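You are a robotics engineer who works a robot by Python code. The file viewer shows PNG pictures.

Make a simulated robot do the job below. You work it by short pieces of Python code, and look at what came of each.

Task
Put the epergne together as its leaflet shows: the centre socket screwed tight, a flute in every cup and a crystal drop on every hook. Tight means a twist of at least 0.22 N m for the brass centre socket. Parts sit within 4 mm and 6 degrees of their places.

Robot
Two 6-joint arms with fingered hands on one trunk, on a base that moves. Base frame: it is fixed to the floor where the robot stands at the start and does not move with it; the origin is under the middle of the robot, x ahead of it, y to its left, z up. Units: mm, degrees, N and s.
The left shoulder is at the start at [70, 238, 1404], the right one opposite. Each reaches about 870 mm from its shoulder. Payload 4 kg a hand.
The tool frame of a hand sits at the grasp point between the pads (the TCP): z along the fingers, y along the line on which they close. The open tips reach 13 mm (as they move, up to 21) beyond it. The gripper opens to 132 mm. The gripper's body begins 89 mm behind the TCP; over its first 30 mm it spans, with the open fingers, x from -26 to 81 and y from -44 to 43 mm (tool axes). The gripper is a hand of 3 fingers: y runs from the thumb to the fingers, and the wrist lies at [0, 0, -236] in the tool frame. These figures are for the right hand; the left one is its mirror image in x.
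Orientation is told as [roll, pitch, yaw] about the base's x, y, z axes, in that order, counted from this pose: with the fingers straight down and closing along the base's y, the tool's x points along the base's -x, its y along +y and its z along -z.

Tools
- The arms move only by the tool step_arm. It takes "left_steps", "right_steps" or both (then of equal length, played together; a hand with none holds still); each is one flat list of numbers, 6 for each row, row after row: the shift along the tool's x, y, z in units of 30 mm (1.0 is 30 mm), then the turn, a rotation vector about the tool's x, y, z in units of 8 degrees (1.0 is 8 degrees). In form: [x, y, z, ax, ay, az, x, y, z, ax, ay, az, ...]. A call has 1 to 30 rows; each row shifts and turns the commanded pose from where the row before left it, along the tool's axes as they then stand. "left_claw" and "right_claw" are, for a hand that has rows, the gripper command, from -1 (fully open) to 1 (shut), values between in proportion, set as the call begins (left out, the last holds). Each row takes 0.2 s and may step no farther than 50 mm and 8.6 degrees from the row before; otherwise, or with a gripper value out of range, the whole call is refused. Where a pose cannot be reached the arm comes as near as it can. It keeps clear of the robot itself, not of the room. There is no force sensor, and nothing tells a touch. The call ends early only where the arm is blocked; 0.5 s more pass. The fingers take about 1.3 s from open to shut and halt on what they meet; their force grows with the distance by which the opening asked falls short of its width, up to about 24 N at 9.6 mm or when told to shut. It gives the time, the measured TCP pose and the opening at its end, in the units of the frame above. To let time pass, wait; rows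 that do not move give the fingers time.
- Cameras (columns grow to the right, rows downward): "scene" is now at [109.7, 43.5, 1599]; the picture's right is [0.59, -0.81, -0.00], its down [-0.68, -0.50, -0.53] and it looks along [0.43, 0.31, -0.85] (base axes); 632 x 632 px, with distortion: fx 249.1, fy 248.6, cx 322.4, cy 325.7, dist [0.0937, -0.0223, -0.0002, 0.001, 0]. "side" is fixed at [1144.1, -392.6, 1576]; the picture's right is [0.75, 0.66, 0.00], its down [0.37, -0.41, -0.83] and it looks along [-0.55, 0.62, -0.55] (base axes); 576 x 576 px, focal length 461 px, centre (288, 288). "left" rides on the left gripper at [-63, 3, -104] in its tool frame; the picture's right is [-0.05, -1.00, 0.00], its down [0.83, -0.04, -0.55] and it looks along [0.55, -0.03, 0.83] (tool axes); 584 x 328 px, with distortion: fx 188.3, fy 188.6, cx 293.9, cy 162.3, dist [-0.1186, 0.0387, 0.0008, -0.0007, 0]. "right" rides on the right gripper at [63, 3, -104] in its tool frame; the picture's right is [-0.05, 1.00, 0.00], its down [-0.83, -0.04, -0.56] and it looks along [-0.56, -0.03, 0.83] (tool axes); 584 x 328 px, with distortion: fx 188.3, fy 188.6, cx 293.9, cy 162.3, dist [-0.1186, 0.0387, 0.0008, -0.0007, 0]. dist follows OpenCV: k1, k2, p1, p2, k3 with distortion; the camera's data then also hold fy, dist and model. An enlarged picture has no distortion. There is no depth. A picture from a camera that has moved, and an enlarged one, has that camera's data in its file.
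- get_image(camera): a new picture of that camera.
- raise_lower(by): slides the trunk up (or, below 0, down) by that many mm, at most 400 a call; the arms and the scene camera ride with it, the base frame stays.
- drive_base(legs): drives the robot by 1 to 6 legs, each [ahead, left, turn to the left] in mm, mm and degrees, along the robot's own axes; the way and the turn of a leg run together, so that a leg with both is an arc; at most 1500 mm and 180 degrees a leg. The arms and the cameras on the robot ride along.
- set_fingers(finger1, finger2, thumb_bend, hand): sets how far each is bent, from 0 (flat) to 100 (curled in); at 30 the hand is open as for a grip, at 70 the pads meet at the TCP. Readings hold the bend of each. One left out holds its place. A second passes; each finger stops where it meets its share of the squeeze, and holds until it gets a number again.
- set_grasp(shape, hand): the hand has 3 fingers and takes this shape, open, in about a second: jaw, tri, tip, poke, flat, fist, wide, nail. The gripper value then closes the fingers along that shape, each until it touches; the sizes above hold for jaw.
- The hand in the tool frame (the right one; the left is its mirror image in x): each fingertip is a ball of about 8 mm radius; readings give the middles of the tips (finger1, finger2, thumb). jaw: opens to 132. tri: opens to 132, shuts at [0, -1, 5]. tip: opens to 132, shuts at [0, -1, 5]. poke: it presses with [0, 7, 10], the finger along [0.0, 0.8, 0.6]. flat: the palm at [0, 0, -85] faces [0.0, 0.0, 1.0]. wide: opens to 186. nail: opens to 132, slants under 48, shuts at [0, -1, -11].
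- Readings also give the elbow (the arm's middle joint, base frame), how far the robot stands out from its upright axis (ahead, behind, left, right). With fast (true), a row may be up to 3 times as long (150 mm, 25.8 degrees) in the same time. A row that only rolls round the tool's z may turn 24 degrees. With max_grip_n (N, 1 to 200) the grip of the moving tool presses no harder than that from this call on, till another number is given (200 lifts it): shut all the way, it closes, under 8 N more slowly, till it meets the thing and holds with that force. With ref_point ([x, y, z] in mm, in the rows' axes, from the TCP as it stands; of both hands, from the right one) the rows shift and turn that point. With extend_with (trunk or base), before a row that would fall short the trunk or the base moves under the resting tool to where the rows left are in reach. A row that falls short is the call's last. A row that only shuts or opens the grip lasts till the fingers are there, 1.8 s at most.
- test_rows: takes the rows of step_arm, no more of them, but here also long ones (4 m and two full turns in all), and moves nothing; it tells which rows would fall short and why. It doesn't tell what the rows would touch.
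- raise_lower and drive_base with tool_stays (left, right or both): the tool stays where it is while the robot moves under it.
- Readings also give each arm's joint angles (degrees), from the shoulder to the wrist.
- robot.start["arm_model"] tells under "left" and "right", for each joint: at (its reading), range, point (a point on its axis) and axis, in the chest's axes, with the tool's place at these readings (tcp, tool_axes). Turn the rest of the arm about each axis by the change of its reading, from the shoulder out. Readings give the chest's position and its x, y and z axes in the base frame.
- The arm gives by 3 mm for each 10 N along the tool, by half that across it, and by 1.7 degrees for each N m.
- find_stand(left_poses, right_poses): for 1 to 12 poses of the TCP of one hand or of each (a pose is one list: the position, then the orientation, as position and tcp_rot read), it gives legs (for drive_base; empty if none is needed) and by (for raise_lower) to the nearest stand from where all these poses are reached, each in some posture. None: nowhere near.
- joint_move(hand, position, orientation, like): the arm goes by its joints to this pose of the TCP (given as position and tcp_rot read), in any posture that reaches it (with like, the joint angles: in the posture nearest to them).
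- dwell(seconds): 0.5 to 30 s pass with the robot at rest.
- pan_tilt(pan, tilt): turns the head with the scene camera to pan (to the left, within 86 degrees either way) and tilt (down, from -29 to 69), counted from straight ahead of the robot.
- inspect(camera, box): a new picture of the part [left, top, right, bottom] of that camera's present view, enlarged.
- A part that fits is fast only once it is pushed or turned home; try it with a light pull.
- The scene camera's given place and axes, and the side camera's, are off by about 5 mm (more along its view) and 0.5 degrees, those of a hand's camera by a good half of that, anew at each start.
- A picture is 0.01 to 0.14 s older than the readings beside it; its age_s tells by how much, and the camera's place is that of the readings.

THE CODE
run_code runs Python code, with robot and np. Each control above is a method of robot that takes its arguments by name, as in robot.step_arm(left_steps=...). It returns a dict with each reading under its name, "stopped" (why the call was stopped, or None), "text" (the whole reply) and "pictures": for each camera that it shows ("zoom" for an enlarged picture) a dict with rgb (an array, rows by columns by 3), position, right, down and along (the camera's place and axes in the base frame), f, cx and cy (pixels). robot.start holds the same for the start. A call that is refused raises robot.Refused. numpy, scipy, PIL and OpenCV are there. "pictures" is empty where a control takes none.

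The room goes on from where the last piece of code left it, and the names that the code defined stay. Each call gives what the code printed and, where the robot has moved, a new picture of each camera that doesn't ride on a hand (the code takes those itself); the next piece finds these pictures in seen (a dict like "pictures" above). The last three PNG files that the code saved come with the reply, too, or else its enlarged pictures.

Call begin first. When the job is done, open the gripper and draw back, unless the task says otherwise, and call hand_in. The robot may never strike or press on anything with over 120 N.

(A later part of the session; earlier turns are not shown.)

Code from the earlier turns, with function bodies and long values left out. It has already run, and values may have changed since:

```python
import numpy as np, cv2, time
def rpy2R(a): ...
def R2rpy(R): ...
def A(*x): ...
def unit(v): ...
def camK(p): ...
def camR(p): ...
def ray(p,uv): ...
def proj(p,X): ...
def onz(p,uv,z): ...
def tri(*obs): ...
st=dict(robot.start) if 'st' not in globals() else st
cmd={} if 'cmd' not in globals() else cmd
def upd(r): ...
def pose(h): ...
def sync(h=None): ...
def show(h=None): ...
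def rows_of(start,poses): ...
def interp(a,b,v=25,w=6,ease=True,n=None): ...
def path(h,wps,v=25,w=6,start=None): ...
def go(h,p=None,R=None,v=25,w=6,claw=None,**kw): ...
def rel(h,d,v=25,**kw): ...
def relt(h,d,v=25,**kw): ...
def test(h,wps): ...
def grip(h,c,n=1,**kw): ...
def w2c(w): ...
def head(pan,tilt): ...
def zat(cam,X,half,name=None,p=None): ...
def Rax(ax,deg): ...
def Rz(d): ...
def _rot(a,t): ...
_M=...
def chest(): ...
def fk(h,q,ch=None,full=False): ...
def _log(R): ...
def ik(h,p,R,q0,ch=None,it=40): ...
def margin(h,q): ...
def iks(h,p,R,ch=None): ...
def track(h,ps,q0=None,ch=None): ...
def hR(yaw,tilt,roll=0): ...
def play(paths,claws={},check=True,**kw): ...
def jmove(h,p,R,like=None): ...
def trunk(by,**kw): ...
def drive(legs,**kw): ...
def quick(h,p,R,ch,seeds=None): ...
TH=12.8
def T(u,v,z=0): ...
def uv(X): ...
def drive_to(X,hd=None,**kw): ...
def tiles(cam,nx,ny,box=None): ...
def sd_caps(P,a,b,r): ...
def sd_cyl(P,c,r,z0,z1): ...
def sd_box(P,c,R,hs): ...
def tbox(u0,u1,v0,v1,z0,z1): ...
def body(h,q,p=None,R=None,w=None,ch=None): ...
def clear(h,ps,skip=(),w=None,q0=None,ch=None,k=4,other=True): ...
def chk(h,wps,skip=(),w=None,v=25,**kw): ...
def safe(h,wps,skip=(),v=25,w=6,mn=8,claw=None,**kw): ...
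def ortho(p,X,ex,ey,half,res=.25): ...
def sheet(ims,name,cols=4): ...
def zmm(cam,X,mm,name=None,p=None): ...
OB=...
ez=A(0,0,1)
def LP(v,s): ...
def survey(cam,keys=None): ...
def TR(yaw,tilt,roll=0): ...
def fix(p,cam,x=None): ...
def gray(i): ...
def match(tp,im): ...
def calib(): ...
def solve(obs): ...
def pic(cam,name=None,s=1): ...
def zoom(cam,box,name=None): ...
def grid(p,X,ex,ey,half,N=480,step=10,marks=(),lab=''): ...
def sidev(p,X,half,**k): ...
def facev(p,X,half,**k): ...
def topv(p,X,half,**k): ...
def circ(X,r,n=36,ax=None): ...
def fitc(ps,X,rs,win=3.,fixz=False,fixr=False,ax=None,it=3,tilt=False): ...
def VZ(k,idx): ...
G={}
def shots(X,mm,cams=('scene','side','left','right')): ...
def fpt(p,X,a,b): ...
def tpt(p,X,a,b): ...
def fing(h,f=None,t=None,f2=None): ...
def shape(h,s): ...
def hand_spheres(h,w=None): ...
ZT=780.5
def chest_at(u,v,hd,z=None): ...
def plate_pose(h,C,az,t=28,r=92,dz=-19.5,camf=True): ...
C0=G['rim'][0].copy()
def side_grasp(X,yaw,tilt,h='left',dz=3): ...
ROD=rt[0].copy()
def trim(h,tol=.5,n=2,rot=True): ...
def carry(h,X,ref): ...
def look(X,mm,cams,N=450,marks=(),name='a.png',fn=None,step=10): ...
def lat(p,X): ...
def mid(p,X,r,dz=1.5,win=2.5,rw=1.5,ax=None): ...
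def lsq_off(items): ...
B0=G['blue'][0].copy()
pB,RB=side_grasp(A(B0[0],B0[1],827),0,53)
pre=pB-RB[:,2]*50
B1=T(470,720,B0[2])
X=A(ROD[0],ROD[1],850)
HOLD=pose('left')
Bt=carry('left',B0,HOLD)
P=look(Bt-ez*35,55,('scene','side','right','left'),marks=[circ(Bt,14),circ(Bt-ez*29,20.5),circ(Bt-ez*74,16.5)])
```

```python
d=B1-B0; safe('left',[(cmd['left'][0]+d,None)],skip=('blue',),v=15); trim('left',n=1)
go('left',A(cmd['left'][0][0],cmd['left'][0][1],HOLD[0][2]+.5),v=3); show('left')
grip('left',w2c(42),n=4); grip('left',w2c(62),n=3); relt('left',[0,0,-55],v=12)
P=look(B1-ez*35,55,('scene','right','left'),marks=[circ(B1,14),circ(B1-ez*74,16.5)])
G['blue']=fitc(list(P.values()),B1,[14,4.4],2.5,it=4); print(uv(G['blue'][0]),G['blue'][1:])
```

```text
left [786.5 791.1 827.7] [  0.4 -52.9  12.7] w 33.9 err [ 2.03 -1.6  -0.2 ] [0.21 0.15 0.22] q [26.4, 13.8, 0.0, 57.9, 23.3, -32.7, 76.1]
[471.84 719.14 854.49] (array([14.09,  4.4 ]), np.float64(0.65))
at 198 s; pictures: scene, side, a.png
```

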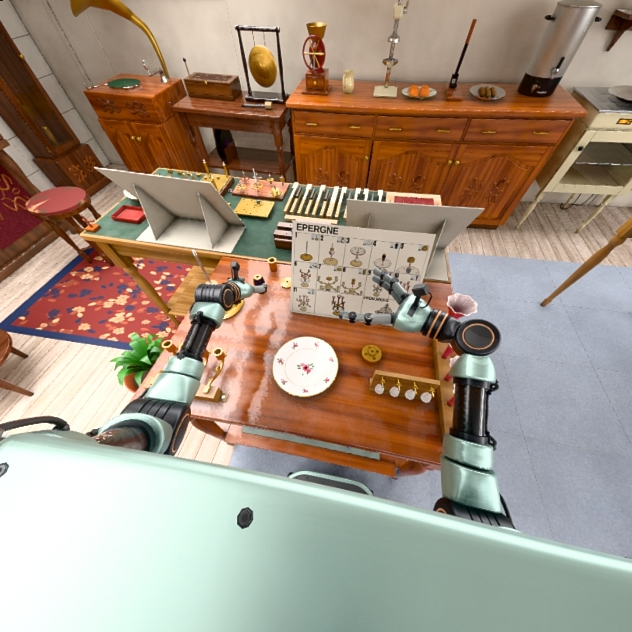

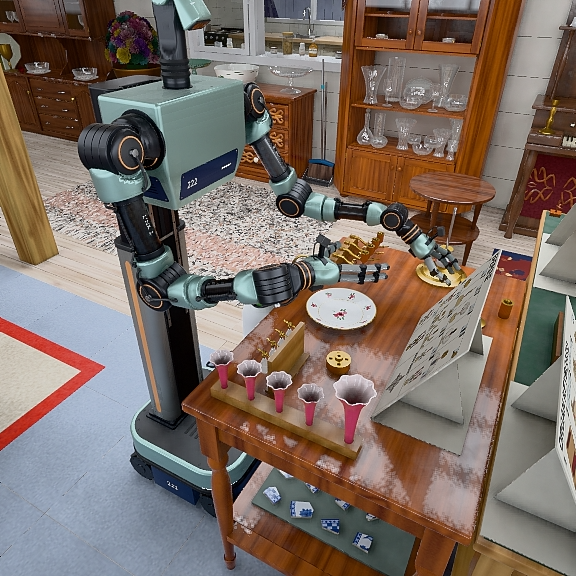

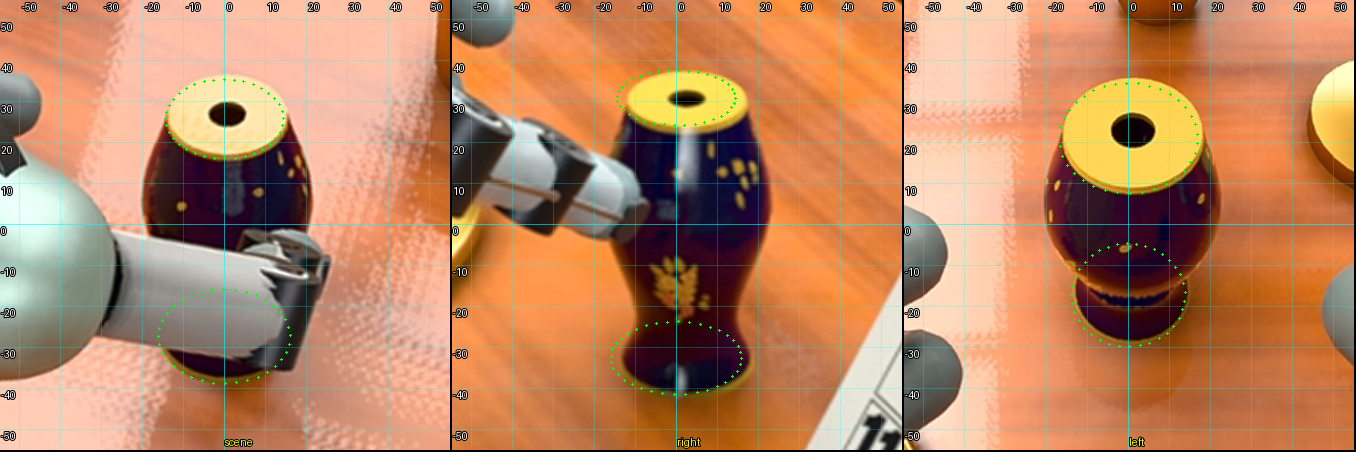

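```python
OB['blue']=('cyl',G['blue'][0],21,ZT,856)
safe('left',[(T(400,690,900),None)],mn=5,skip=('blue',),claw=-1)
X=T(533,638,793); Pc=shots(X,45,('scene','left','right')); 
X2=T(587,706,834); Ps=shots(X2,45,('scene','side','left'))
sheet([topv(p,X,45,N=420) for p in Pc]+[topv(p,X2,45,N=420) for p in Ps]+[sidev(p,X2-ez*25,45,N=420) for p in Ps],'a.png',3)
```

```text
at 199 s; pictures: scene, side, a.png
```

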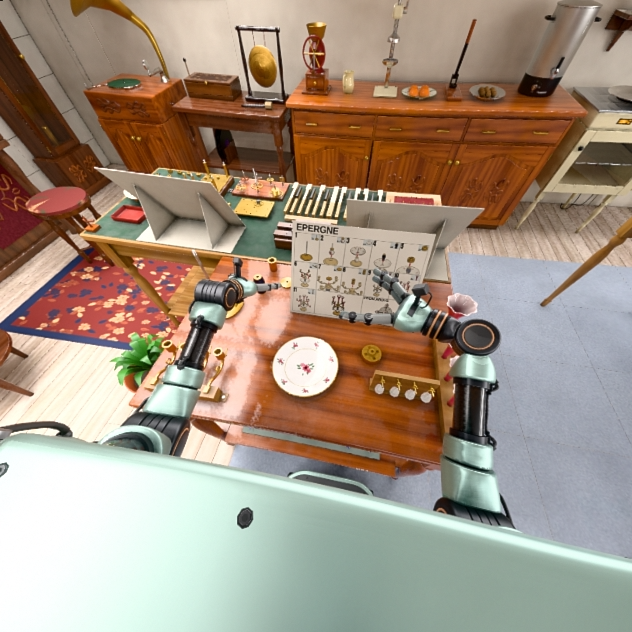

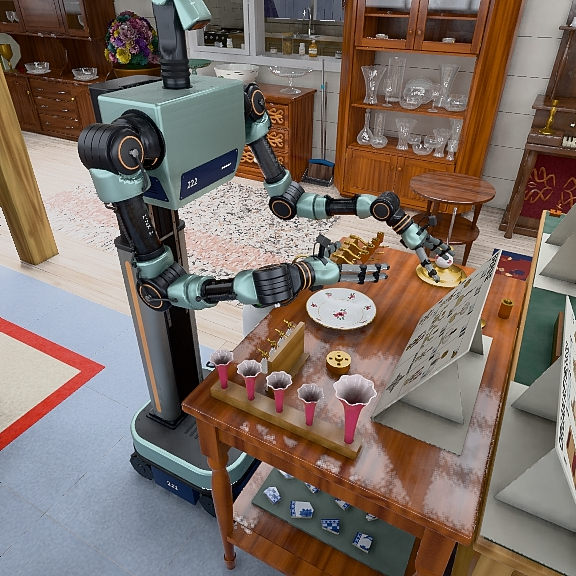

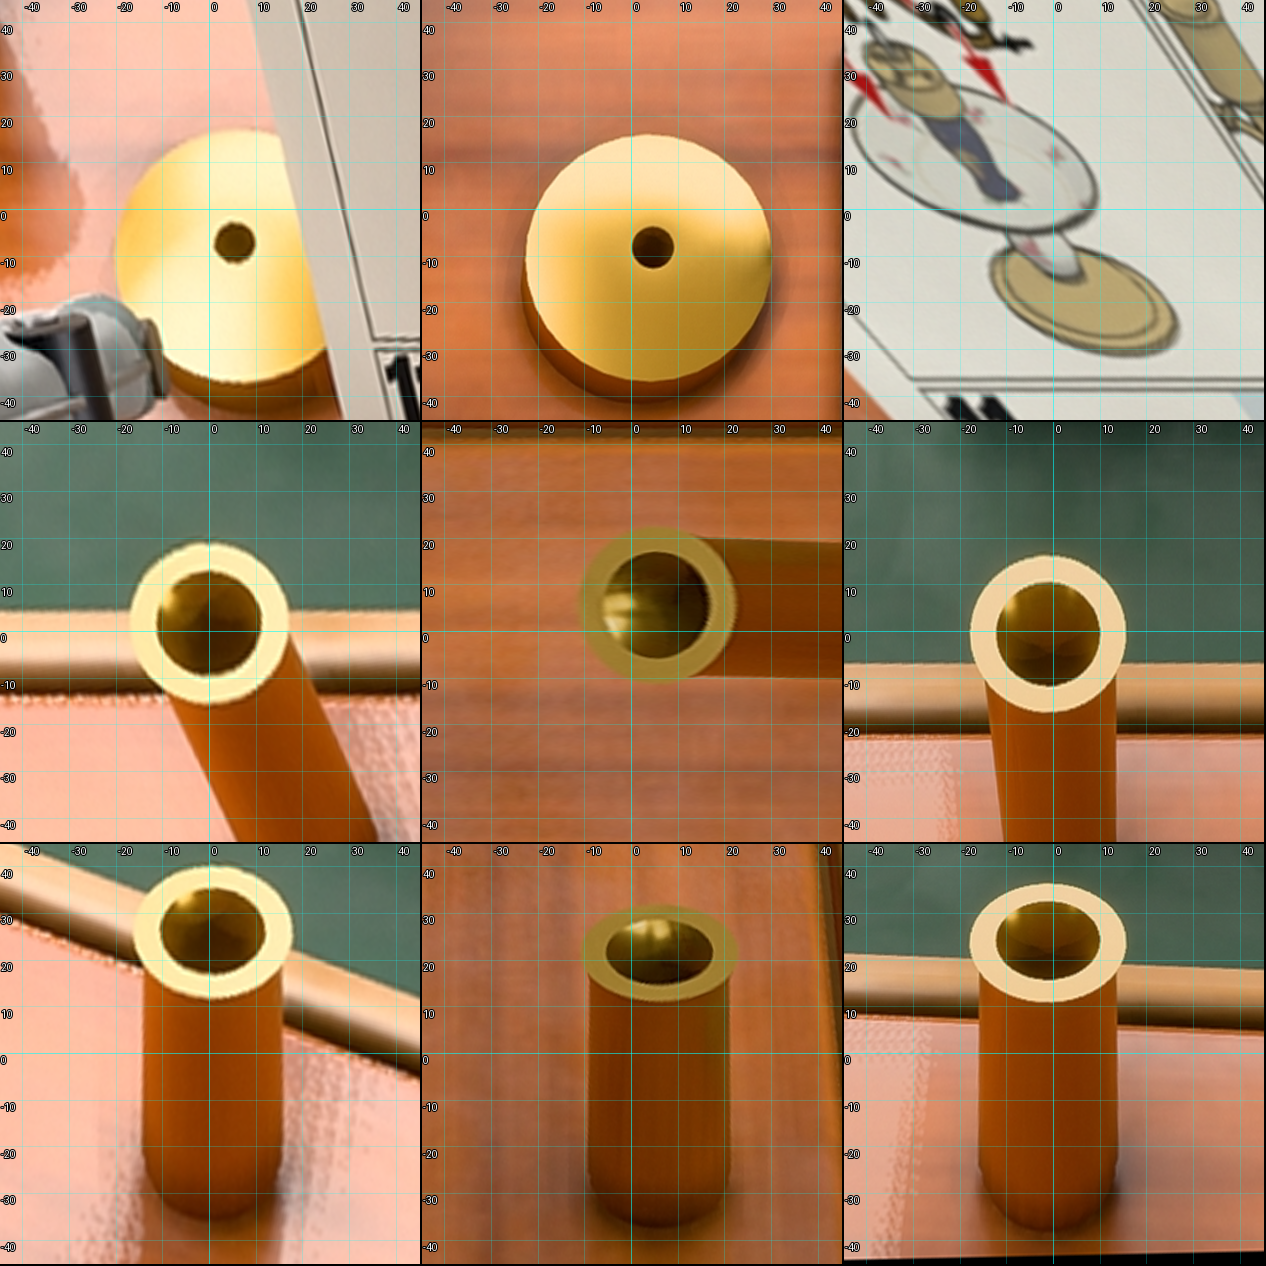

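```python
X0=tri(tpt(Ps[0],X2,0,1.8),tpt(Ps[1],X2,6,5.5),tpt(Ps[2],X2,-1,-.5))[0]
G['socket']=fitc(Ps,X0,[17,11.5],1.5,it=3); print(uv(G['socket'][0]),G['socket'][1:])
X0=tri(tpt(Pc[0],X,5.3,-7),tpt(Pc[1],X,4.7,-8))[0]; print(uv(X0))
X0=onz(*tpt(Pc[1],X,4.7,-8),790); G['cap']=(X0,); print(uv(X0))
OB['socket']=('cyl',G['socket'][0],17,ZT,831); OB['cap']=('cyl',X0,27,ZT,791)
safe('left',[(T(290,660,950),None)],mn=10,claw=w2c(60))
trunk(170); 
print(uv(A(*st['robot x, y, heading'][:2],0)))
tg=T(-280,410); x,y,h0=st['robot x, y, heading']; d=Rz(-h0)@A(tg[0]-x,tg[1]-y,0)
drive([[d[0],d[1],0],[0,0,TH+8-h0]]); print(uv(A(*st['robot x, y, heading'][:2],0))); show()
for h,az in (('left',96),('right',276)):
    p,R=plate_pose(h,C0,az,r=116); chk(h,[(p+ez*120,R),(p,R)],w=(25,80),skip=('table',))
```

```text
[592.88 707.81 829.53] (array([16.99, 11.4 ]), np.float64(0.66))
[526.08 632.96 792.32]
[527.41 632.44 790.  ]
[-263.22  358.01    0.  ]
None [124.5, 320.7, 20.8]
[-280.54  405.94    0.  ]
left [ 536.2  802.  1119.3] [  0.1 -52.8  20.4] w 60.3 err [0. 0. 0.] [0. 0. 0.] q [-6.0, 21.4, 0.0, 121.5, 12.6, -61.3, 102.2]
right [ 619.1  502.3 1229.8] [  2.6  85.  -91.7] w 132.1 err [0. 0. 0.] [0. 0. 0.] q [4.6, -4.1, 0.0, 109.9, 70.7, -70.8, 27.7]
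left q [ 19.  -1.   0.  47.  29. -69.  77.] err 0.0 margin 6.5 jump 8.1 [('plate', (5, 'thtip', 18)), ('arm0cup', (48, 'palm', 18)), ('arm0h', (72, 'f', 18)), ('arm0s', (74, 'f', 18))]
right q [ 15.  -4.   0.  52.  26. -68.  83.] err 0.0 margin 1.9 jump 7.6 [('plate', (5, 'thtip', 22)), ('droprack', (10, 'palm', 22)), ('hub', (19, 'f', 22)), ('flutes', (123, 'wrist', 22))]
at 206 s; pictures: scene, side
```

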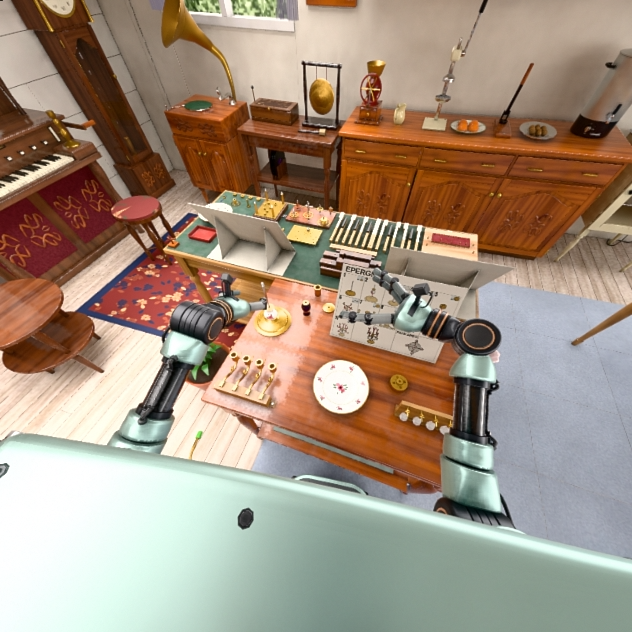

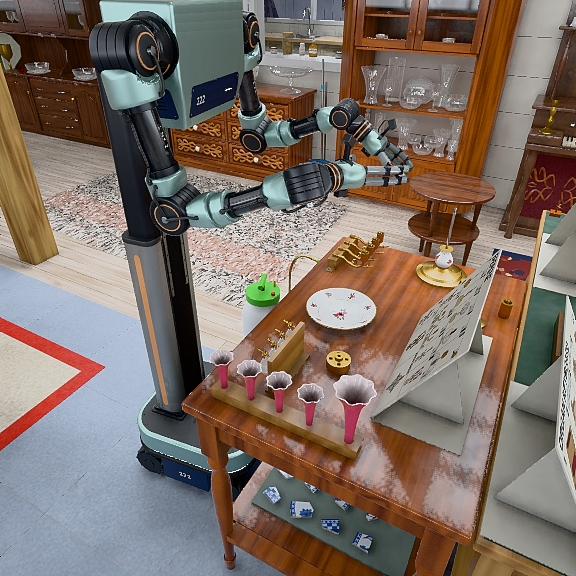

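```python
p,R=plate_pose('right',C0,276,r=116); safe('right',[(p+ez*200,R)],mn=30)
X=T(170,200,860); PD=shots(X,110,('scene','side','right'))
sheet([topv(p,X,110,N=640,step=20) for p in PD],'a.png',3)
```

```text
at 210 s; pictures: scene, side, a.png
```

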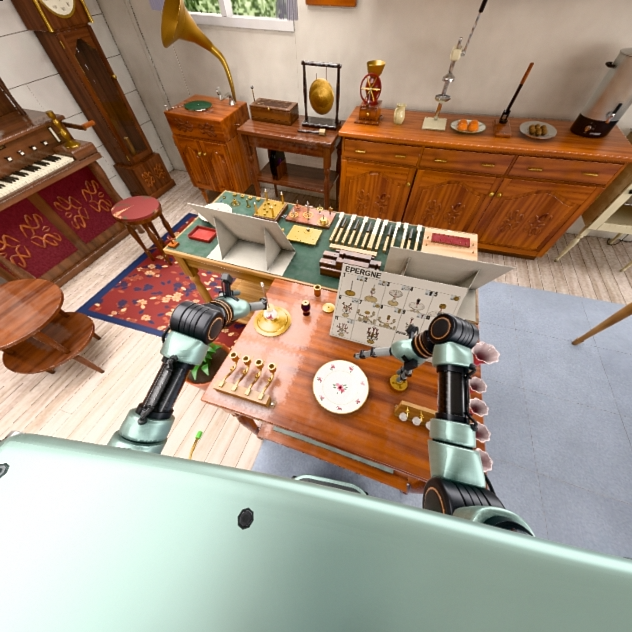

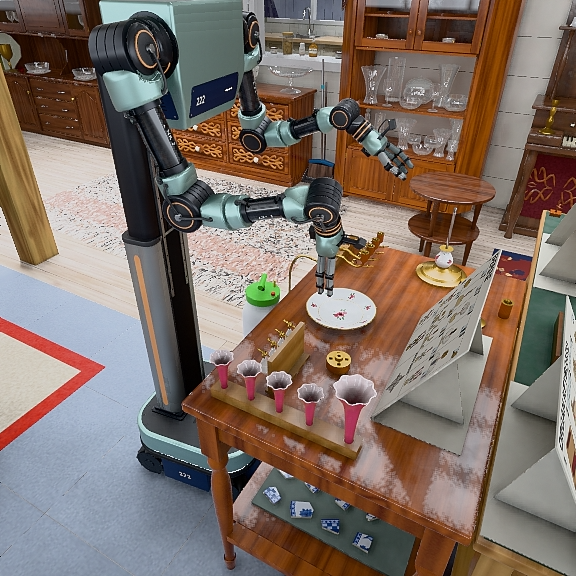

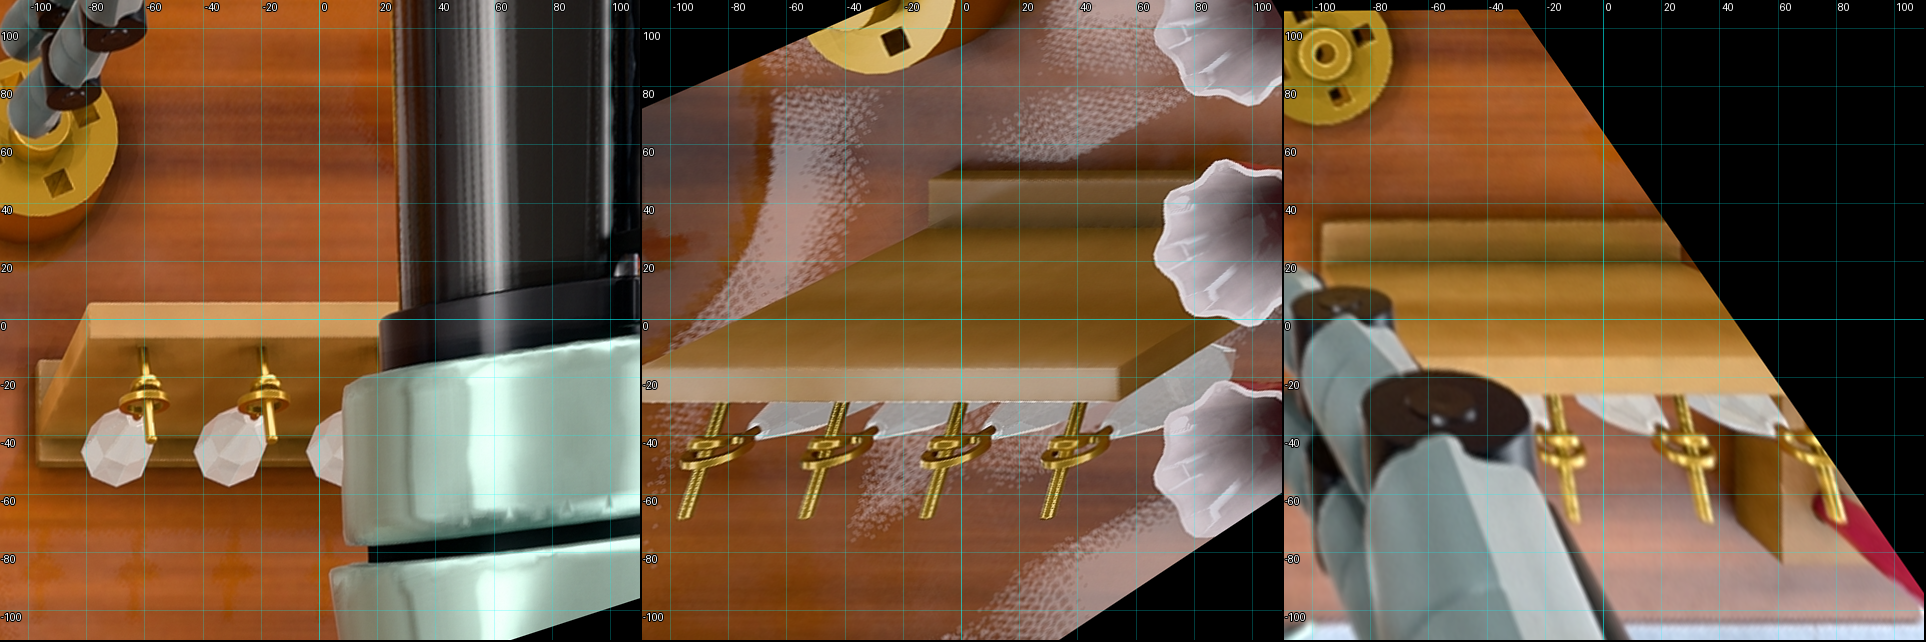

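```python
for n,a,b in [('pin1 tip',(-57.5,-42),(-95.5,-68)),('pin2 tip',(-16,-42),(-54,-68))]:
    P_,e=tri(tpt(PD[0],X,*a),tpt(PD[1],X,*b)); print(n,uv(P_),e)
P_,e=tri(tpt(PD[0],X,-79,5.5),tpt(PD[1],X,-114,-16.5)); print('top back left (approx)',uv(P_),e)
print(uv(onz(*tpt(PD[1],X,54,-16.5),P_[2])),uv(onz(*tpt(PD[1],X,54,-28),P_[2])))
print(uv(onz(*tpt(PD[2],X,-97,33),788)),uv(onz(*tpt(PD[0],X,-96,-49),788)))
```

```text
pin1 tip [118.87 263.94 887.45] [0.63 0.63]
pin2 tip [118.88 223.91 887.54] [0.68 0.68]
top back left (approx) [166.45 284.45 884.64] [1.22 1.22]
[167.26 123.23 884.64] [156.16 123.23 884.64]
[184.99 285.75 788.  ] [145.94 283.39 788.  ]
at 210 s; pictures: none, as the robot has not moved
```

```python
OB['droprack']=tbox(155,168,123,285,ZT,885); OB['dropbase']=tbox(145,186,122,286,ZT,789); OB['drops']=tbox(117,155,130,277,825,891)
for az in (272,278,284):
  for t in (22,25,28):
    out=[]
    for C,r in ((C0,114),(T(130,472,820),92),(T(75,464,811),92),(T(75,464,811),114)):
        p,R=plate_pose('right',C,az,t=t,r=r); q,e=ik('right',p,R,[15,-4,0,52,26,-68,83]); c=clear('right',[(p,R)],skip=('plate','table'),w=(25,80),q0=q,other=False,k=1)
        pl,Rl=plate_pose('left',C,az-180,t=t,r=r); ql,el=ik('left',pl,Rl,[15,-4,0,52,26,-68,83]); cl=clear('left',[(pl,Rl)],skip=('plate','table'),w=(25,80),q0=ql,other=False,k=1)
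        out.append((round(q[1]),c[0][0],c[0][1][0],round(ql[1]),cl[0][1][0]))
    print(az,t,out)
```

```text
272 22 [(-7, 'droprack', 19, -4, 63), (-8, 'droprack', 32, -8, 81), (-8, 'drops', 36, -8, 73), (-8, 'drops', 20, -6, 53)]
272 25 [(-6, 'droprack', 14, -3, 57), (-8, 'droprack', 26, -6, 78), (-8, 'drops', 30, -7, 70), (-7, 'drops', 16, -4, 51)]
272 28 [(-5, 'droprack', 9, -2, 51), (-8, 'droprack', 21, -5, 76), (-8, 'drops', 25, -5, 68), (-5, 'droprack', 13, -3, 48)]
278 22 [(-7, 'hub', 20, -4, 62), (-8, 'droprack', 30, -8, 77), (-8, 'drops', 30, -8, 72), (-8, 'drops', 10, -6, 53)]
278 25 [(-5, 'hub', 19, -3, 56), (-8, 'droprack', 24, -6, 74), (-8, 'drops', 23, -7, 69), (-7, 'drops', 4, -4, 50)]
278 28 [(-4, 'hub', 17, -2, 50), (-7, 'droprack', 18, -5, 72), (-8, 'drops', 16, -6, 67), (-5, 'drops', -1, -3, 48)]
284 22 [(-7, 'hub', 14, -5, 66), (-8, 'droprack', 32, -8, 77), (-8, 'drops', 28, -8, 73), (-8, 'drops', 7, -6, 54)]
284 25 [(-5, 'hub', 11, -3, 60), (-8, 'droprack', 26, -7, 74), (-8, 'drops', 21, -8, 71), (-6, 'drops', 1, -5, 52)]
284 28 [(-4, 'hub', 9, -2, 54), (-7, 'droprack', 20, -5, 72), (-8, 'drops', 14, -6, 68), (-5, 'drops', -5, -3, 49)]
at 210 s; pictures: none, as the robot has not moved
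```

```python
for h in _M: _M[h]['rng'][1,0]=-9.5
AZ={'left':94,'right':274}; TP=26
def both(C,r=92,dz=-19.5,v=10,Q=None,t=None,**kw):
    tg={}
    for h in AZ:
        p,R=plate_pose(h,C,AZ[h],t=t or TP,r=r,dz=dz)
        if Q is not None: p=C+Q@(p-C); R=Q@R
        tg[h]=(p,R)
    return go2(tg,v,**kw)
def go2(tg,v=10,w=4,**kw):
    n=max(len(interp(cmd[h],tg[h],v,w)) for h in tg)
    return play({h:interp(cmd[h],tg[h],n=n) for h in tg},**kw)
p,R=plate_pose('left',C0,94,t=TP,r=114); safe('left',[(p+ez*120,R)],mn=20)
p,R=plate_pose('right',C0,274,t=TP,r=114); safe('right',[(p+ez*120,R)],mn=20)
for h in AZ: fing(h,63.5,44); fing(h,63.5,44); print(st[h+'_fingertips'])
both(C0,114,-19.5+12,v=15); trim('left'); trim('right'); show()
ims=[]
for h in AZ:
    e=Rz(TH+AZ[h])@A(1,0,0); X=C0+e*95-ez*5
    for c in (h,'scene','side'):
        z=zmm(c,X,60); ims.append(facev(z,X,55,N=480,lab=c,marks=[circ(C0,100,144)]))
sheet(ims,'a.png',3)
```

```text
[[-11.3, 20.0, 5.2], [12.0, 18.4, 5.8], [0.6, -52.1, 4.1]]
[[12.5, 19.1, 6.0], [-12.1, 20.1, 5.7], [0.6, -52.0, 3.5]]
left [530.7 591.6 816.7] [-25.7   0.5  16.8] w 57.4 err [-0.24 -0.5  -0.06] [ 0.14  0.57 -0.  ] q [17.8, -2.7, 0.0, 52.1, 24.2, -73.1, 79.3]
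right [586.7 405.1 818.8] [ -25.9    0.5 -163.2] w 58.2 err [-1.02  1.05  2.04] [ 0.05 -0.51 -0.  ] q [11.0, -5.7, 0.0, 61.1, 21.4, -70.6, 87.9]
at 223 s; pictures: scene, side, a.png
```

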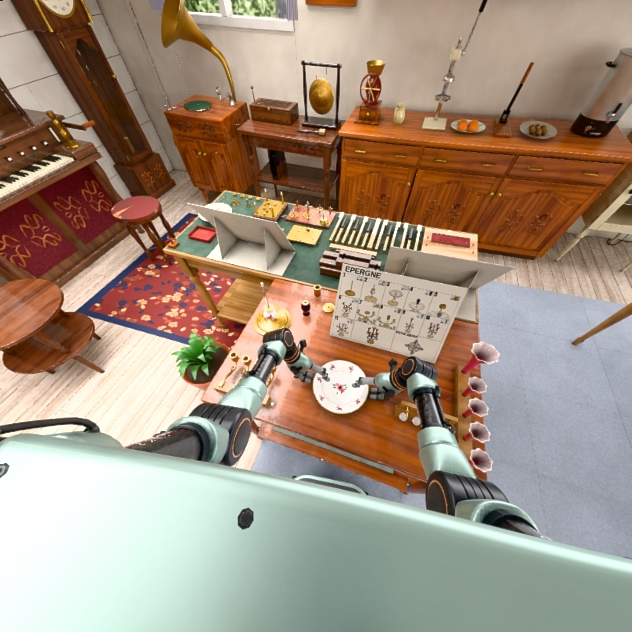

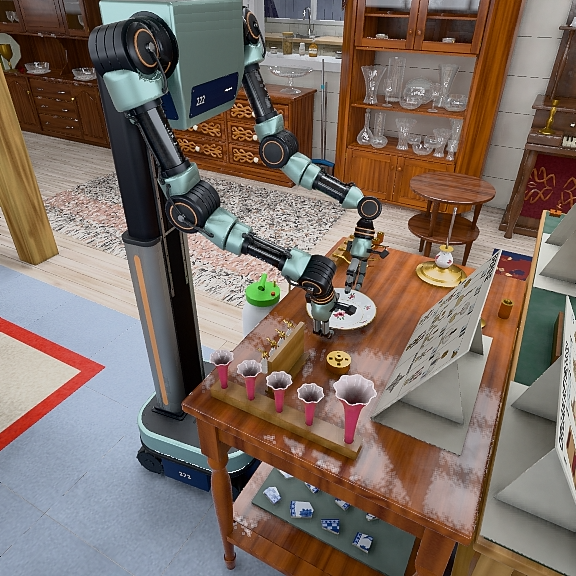

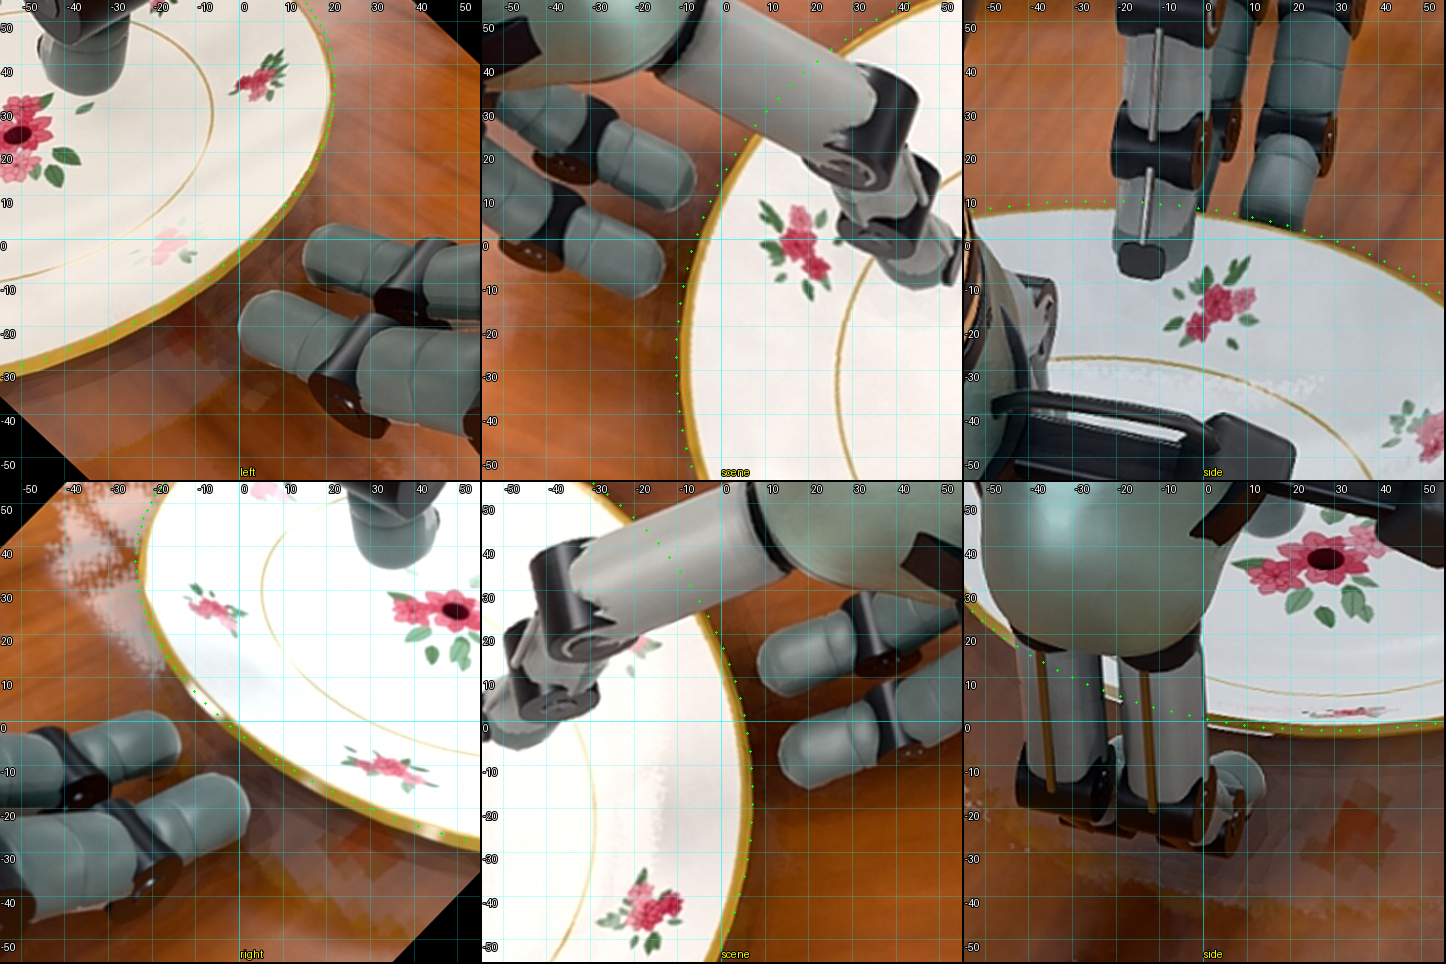

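```python
both(C0,114,-19.5,v=5); show()
both(C0,92,-20,v=4); show()
def plate_look(C,name='a.png'):
    ims=[];P={}
    for h in AZ:
        e=Rz(TH+AZ[h])@A(1,0,0); X=C+e*92-ez*5
        z=zmm(h,X,50); ims.append(facev(z,X,45,N=450,lab=h,marks=[circ(C,99,144)]))
    for c in ('scene','side'):
        P[c]=zmm(c,C,125); ims.append(facev(P[c],C,120,N=450,lab=c,step=20,marks=[circ(C,99,72),circ(C-ez*26,4.5)]))
    sheet(ims,name,4); return P
P=plate_look(C0)
```

```text
left [529.4 591.9 805.5] [-25.7   0.6  16.8] w 57.4 err [-1.54 -0.2   0.74] [ 0.11  0.66 -0.  ] q [19.2, -2.5, 0.0, 47.5, 24.8, -70.3, 77.9]
right [587.1 403.3 806.1] [ -26.     0.4 -163.2] w 58.2 err [-0.62 -0.75  1.34] [ 0.12 -0.38 -0.  ] q [12.2, -5.5, 0.0, 57.2, 22.0, -68.1, 86.8]
left [536.3 571.6 803.4] [-25.7   0.6  16.8] w 57.4 err [-1.    0.56 -0.86] [ 0.11  0.66 -0.  ] q [19.3, -4.8, 0.0, 46.9, 22.7, -69.2, 79.2]
right [580.7 423.7 805.6] [ -25.9    0.4 -163.2] w 58.2 err [-0.66 -1.41  1.34] [ 0.02 -0.41 -0.  ] q [12.7, -7.8, 0.0, 55.8, 19.7, -66.9, 87.9]
at 226 s; pictures: scene, side, a.png
```

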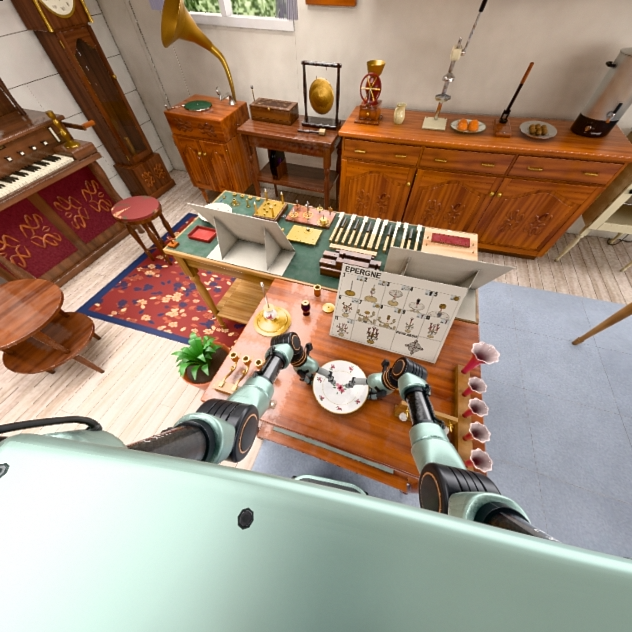

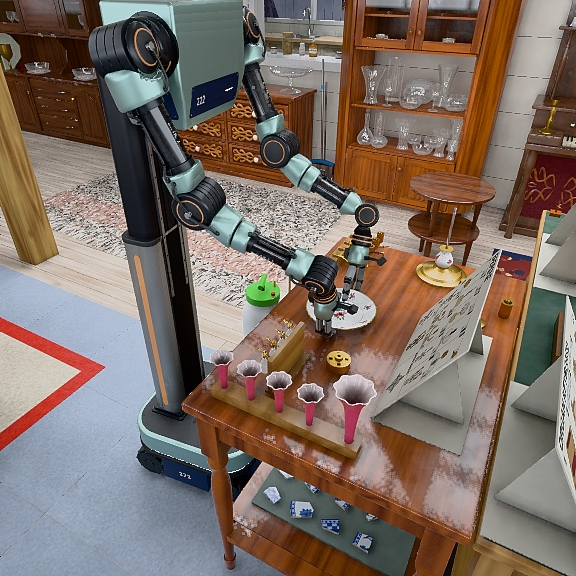

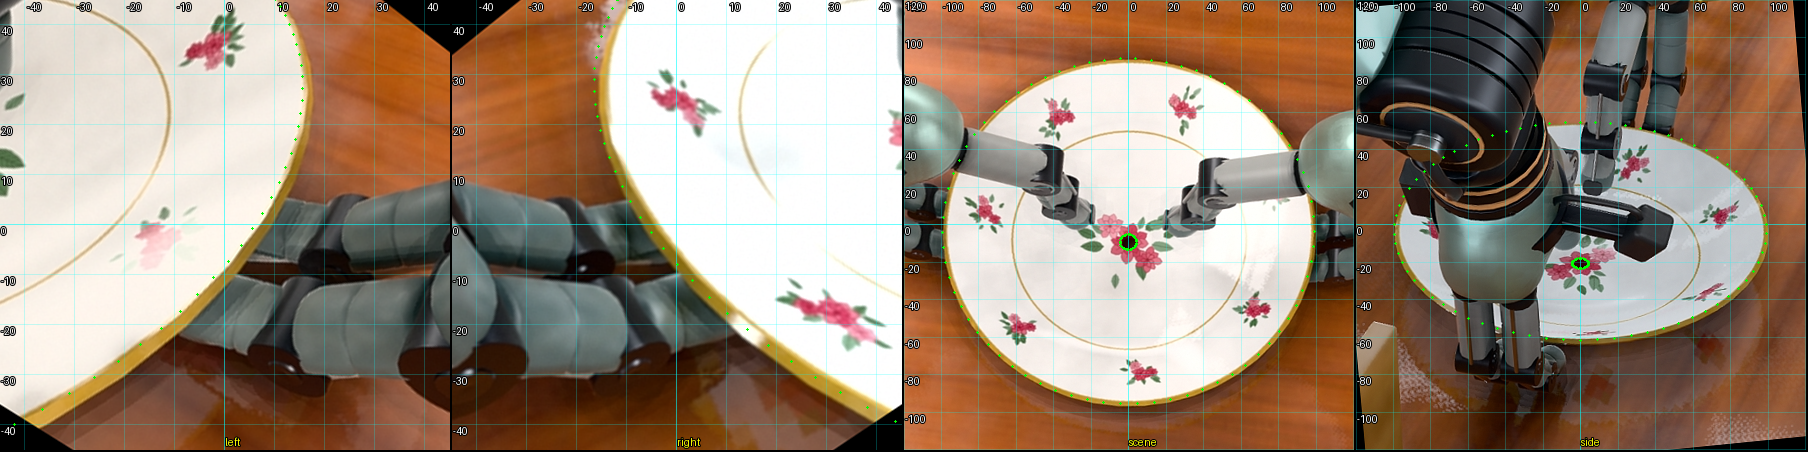

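```python
for h in AZ: fing(h,None,70)
both(C0,88,-20,v=2)
both(C0+ez*6,88,-20,v=2); show()
for h in AZ: print(st[h+'_bend'],st[h+'_fingertips'])
P=plate_look(C0+ez*6)
def plate_fit(P,C,ax=None):
    f=fitc(list(P.values()),C-ez*26,[4.47],3,it=4,fixr=True); g=fitc(list(P.values()),C,[97.3],3,it=4,tilt=True)
    print('hole',uv(f[0]),f[2],'rim',uv(g[0]),g[1],g[2],'tilt(u,v)',np.degrees(Rz(-TH)@g[3])[:2]); return f,g
plate_fit(P,C0+ez*4);
```

```text
left [537.9 567.3 810.2] [-25.7   0.5  16.8] w 16.9 err [-0.56  0.09 -0.06] [ 0.14  0.57 -0.  ] q [18.4, -5.3, 0.0, 49.4, 21.9, -70.6, 80.1]
right [578.  427.6 811.1] [ -25.9    0.4 -163.2] w 14.7 err [-2.2  -1.34  0.84] [ 0.02 -0.41 -0.  ] q [12.4, -8.4, 0.0, 57.2, 18.9, -67.7, 88.6]
[63.0, 63.0, 70.0] [[-11.3, 20.0, 5.2], [12.5, 20.2, 5.2], [-1.0, -9.8, 3.7]]
[64.0, 62.0, 70.0] [[12.6, 18.3, 3.7], [-12.1, 20.1, 5.7], [-0.5, -8.8, 4.3]]
hole [182.77 483.02 790.91] 0.99 rim [183.12 483.34 816.3 ] [97.05] 0.77 tilt(u,v) [1.24 0.47]
at 230 s; pictures: scene, side, a.png
```

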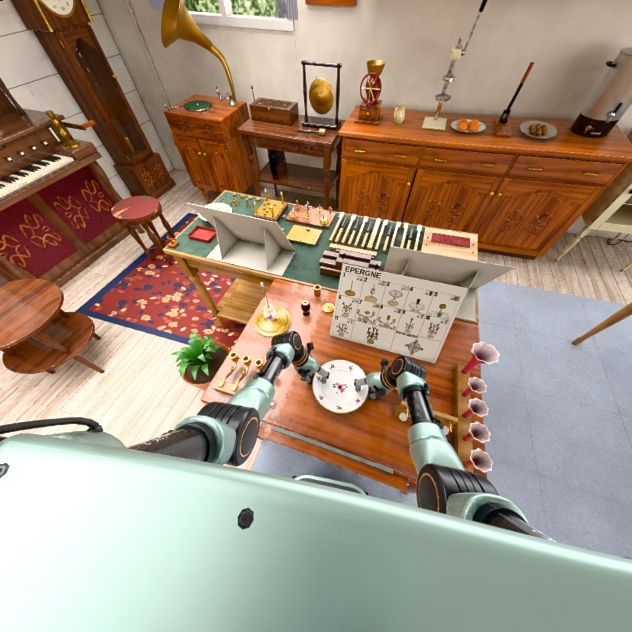

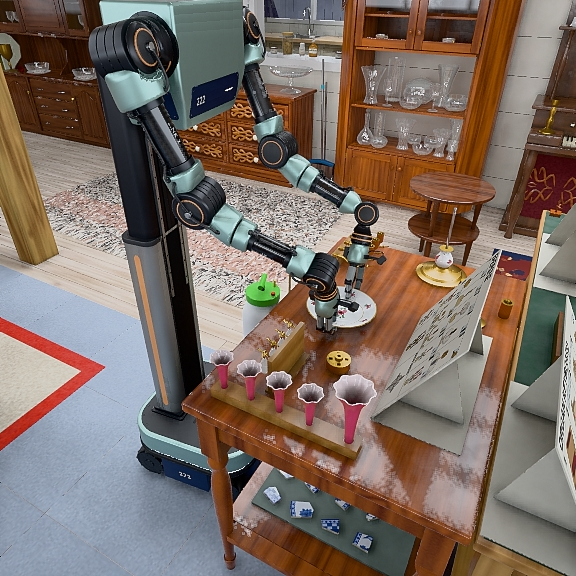

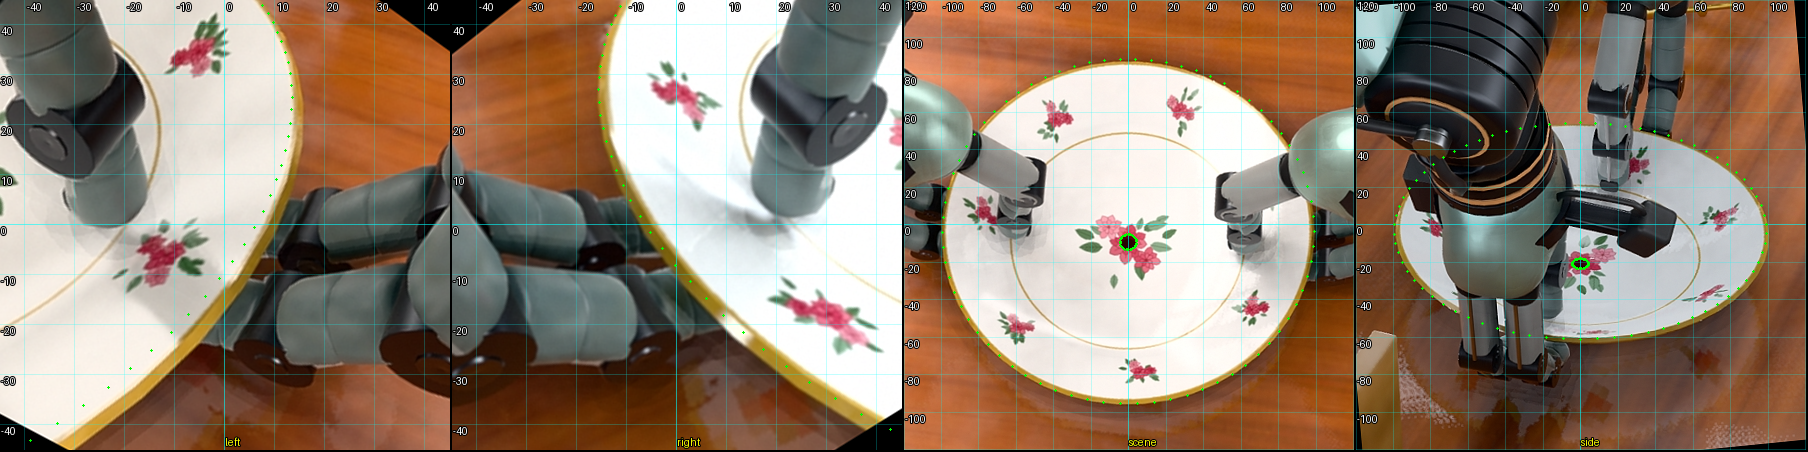

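```python
for h in AZ: fing(h,None,73.5)
both(C0+ez*10,88,-20,v=2)
ref={h:pose(h) for h in AZ}; Cc=C0+ez*10
x,y,h0=st['robot x, y, heading']; d=Rz(-h0)@(T(78,478)-T(183,483))
drive([[d[0],d[1],0]]); show()
Cc=(carry('left',Cc,ref['left'])+carry('right',Cc,ref['right']))/2; print(uv(Cc))
P=plate_look(Cc); f,g=plate_fit(P,Cc)
```

```text
None [24.8, 291.5, 20.6]
left [438.3 537.8 814.8] [-25.7   0.5  16.8] w 8.8 err [0. 0. 0.] [0. 0. 0.] q [18.2, -5.4, 0.0, 50.4, 21.7, -71.3, 80.5]
right [476.5 400.6 814. ] [ -25.9    0.2 -163.2] w 11.4 err [0. 0. 0.] [0. 0. 0.] q [12.3, -8.5, 0.0, 58.1, 18.8, -68.7, 89.0]
[ 77.49 476.75 821.55]
hole [ 77.09 477.51 793.78] 0.7 rim [ 75.83 477.34 822.31] [96.97] 0.72 tilt(u,v) [ 0.44 -0.36]
at 236 s; pictures: scene, side, a.png
```

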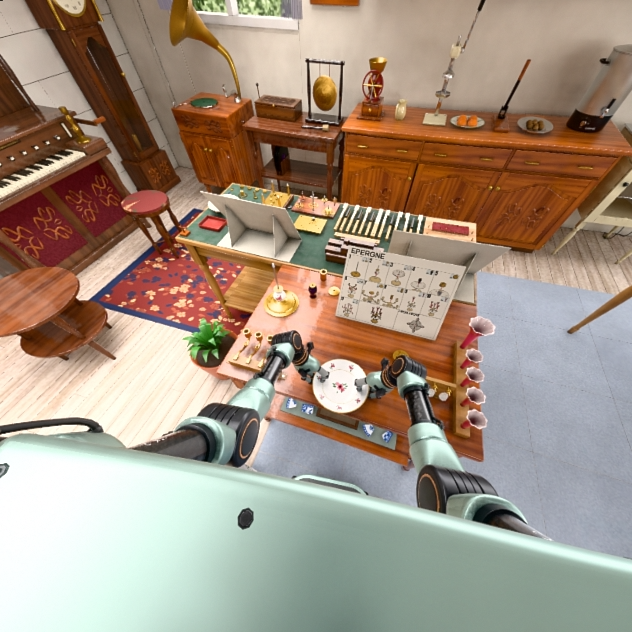

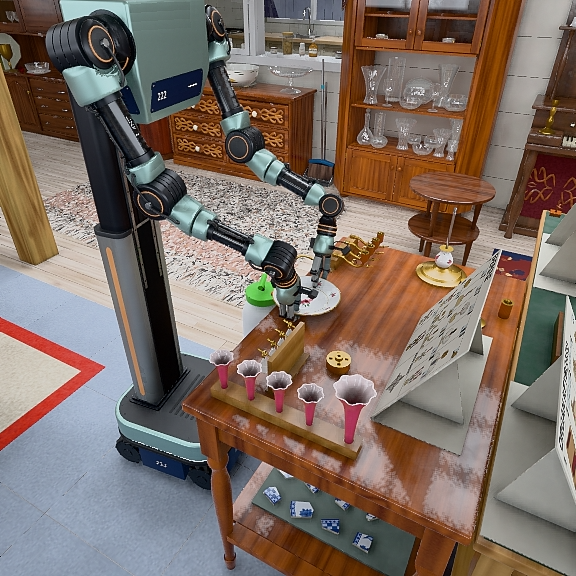

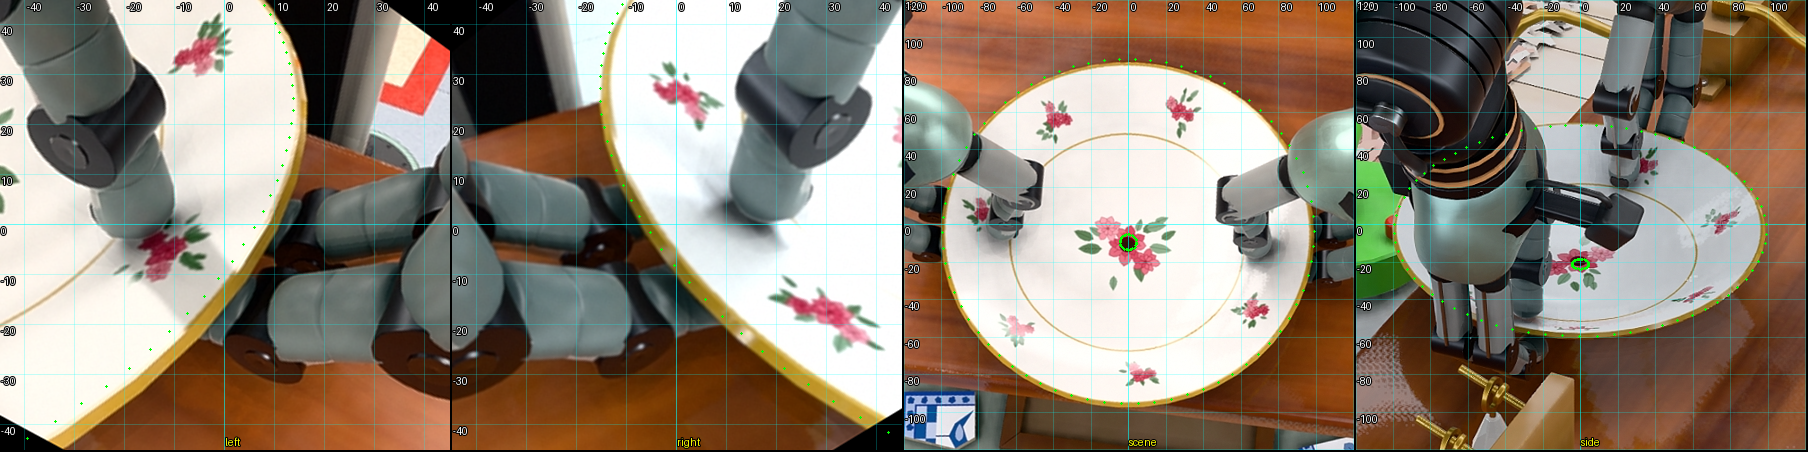

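```python
def rel2(d,v=5,**kw): return go2({h:(cmd[h][0]+np.array(d,float),cmd[h][1]) for h in AZ},v,**kw)
def spread(r,v=4): return go2({h:(cmd[h][0]+Rz(TH+AZ[h])@A(r,0,0),cmd[h][1]) for h in AZ},v)
rel2([0,0,-9.5],v=2); show()
for h in AZ: fing(h,None,50)
spread(25)
rel2([0,0,140],v=15)
C1=T(77,477.5,811)
P={c:zmm(c,C1,125) for c in ('scene','side')}; f,g=plate_fit(P,C1)
C1=f[0].copy(); C1[2]=811; OB['plate']=('cyl',C1,100,800,812)
```

```text
left [436.3 539.3 803.7] [-25.7   0.6  16.8] w 8.8 err [-2.   1.5 -1.6] [-0.03  0.1   0.  ] q [19.3, -5.3, 0.0, 46.8, 22.2, -69.1, 79.5]
right [477.7 399.  804.2] [ -25.9    0.2 -163.2] w 11.3 err [ 1.2 -1.6 -0.3] [0. 0. 0.] q [13.1, -8.2, 0.0, 55.2, 19.4, -66.7, 88.1]
hole [ 77.6  477.79 785.47] 0.99 rim [ 77.34 477.91 810.95] [97.24] 0.77 tilt(u,v) [ 0.33 -0.02]
at 245 s; pictures: scene, side, 636_zoom.png, 638_zoom.png
```

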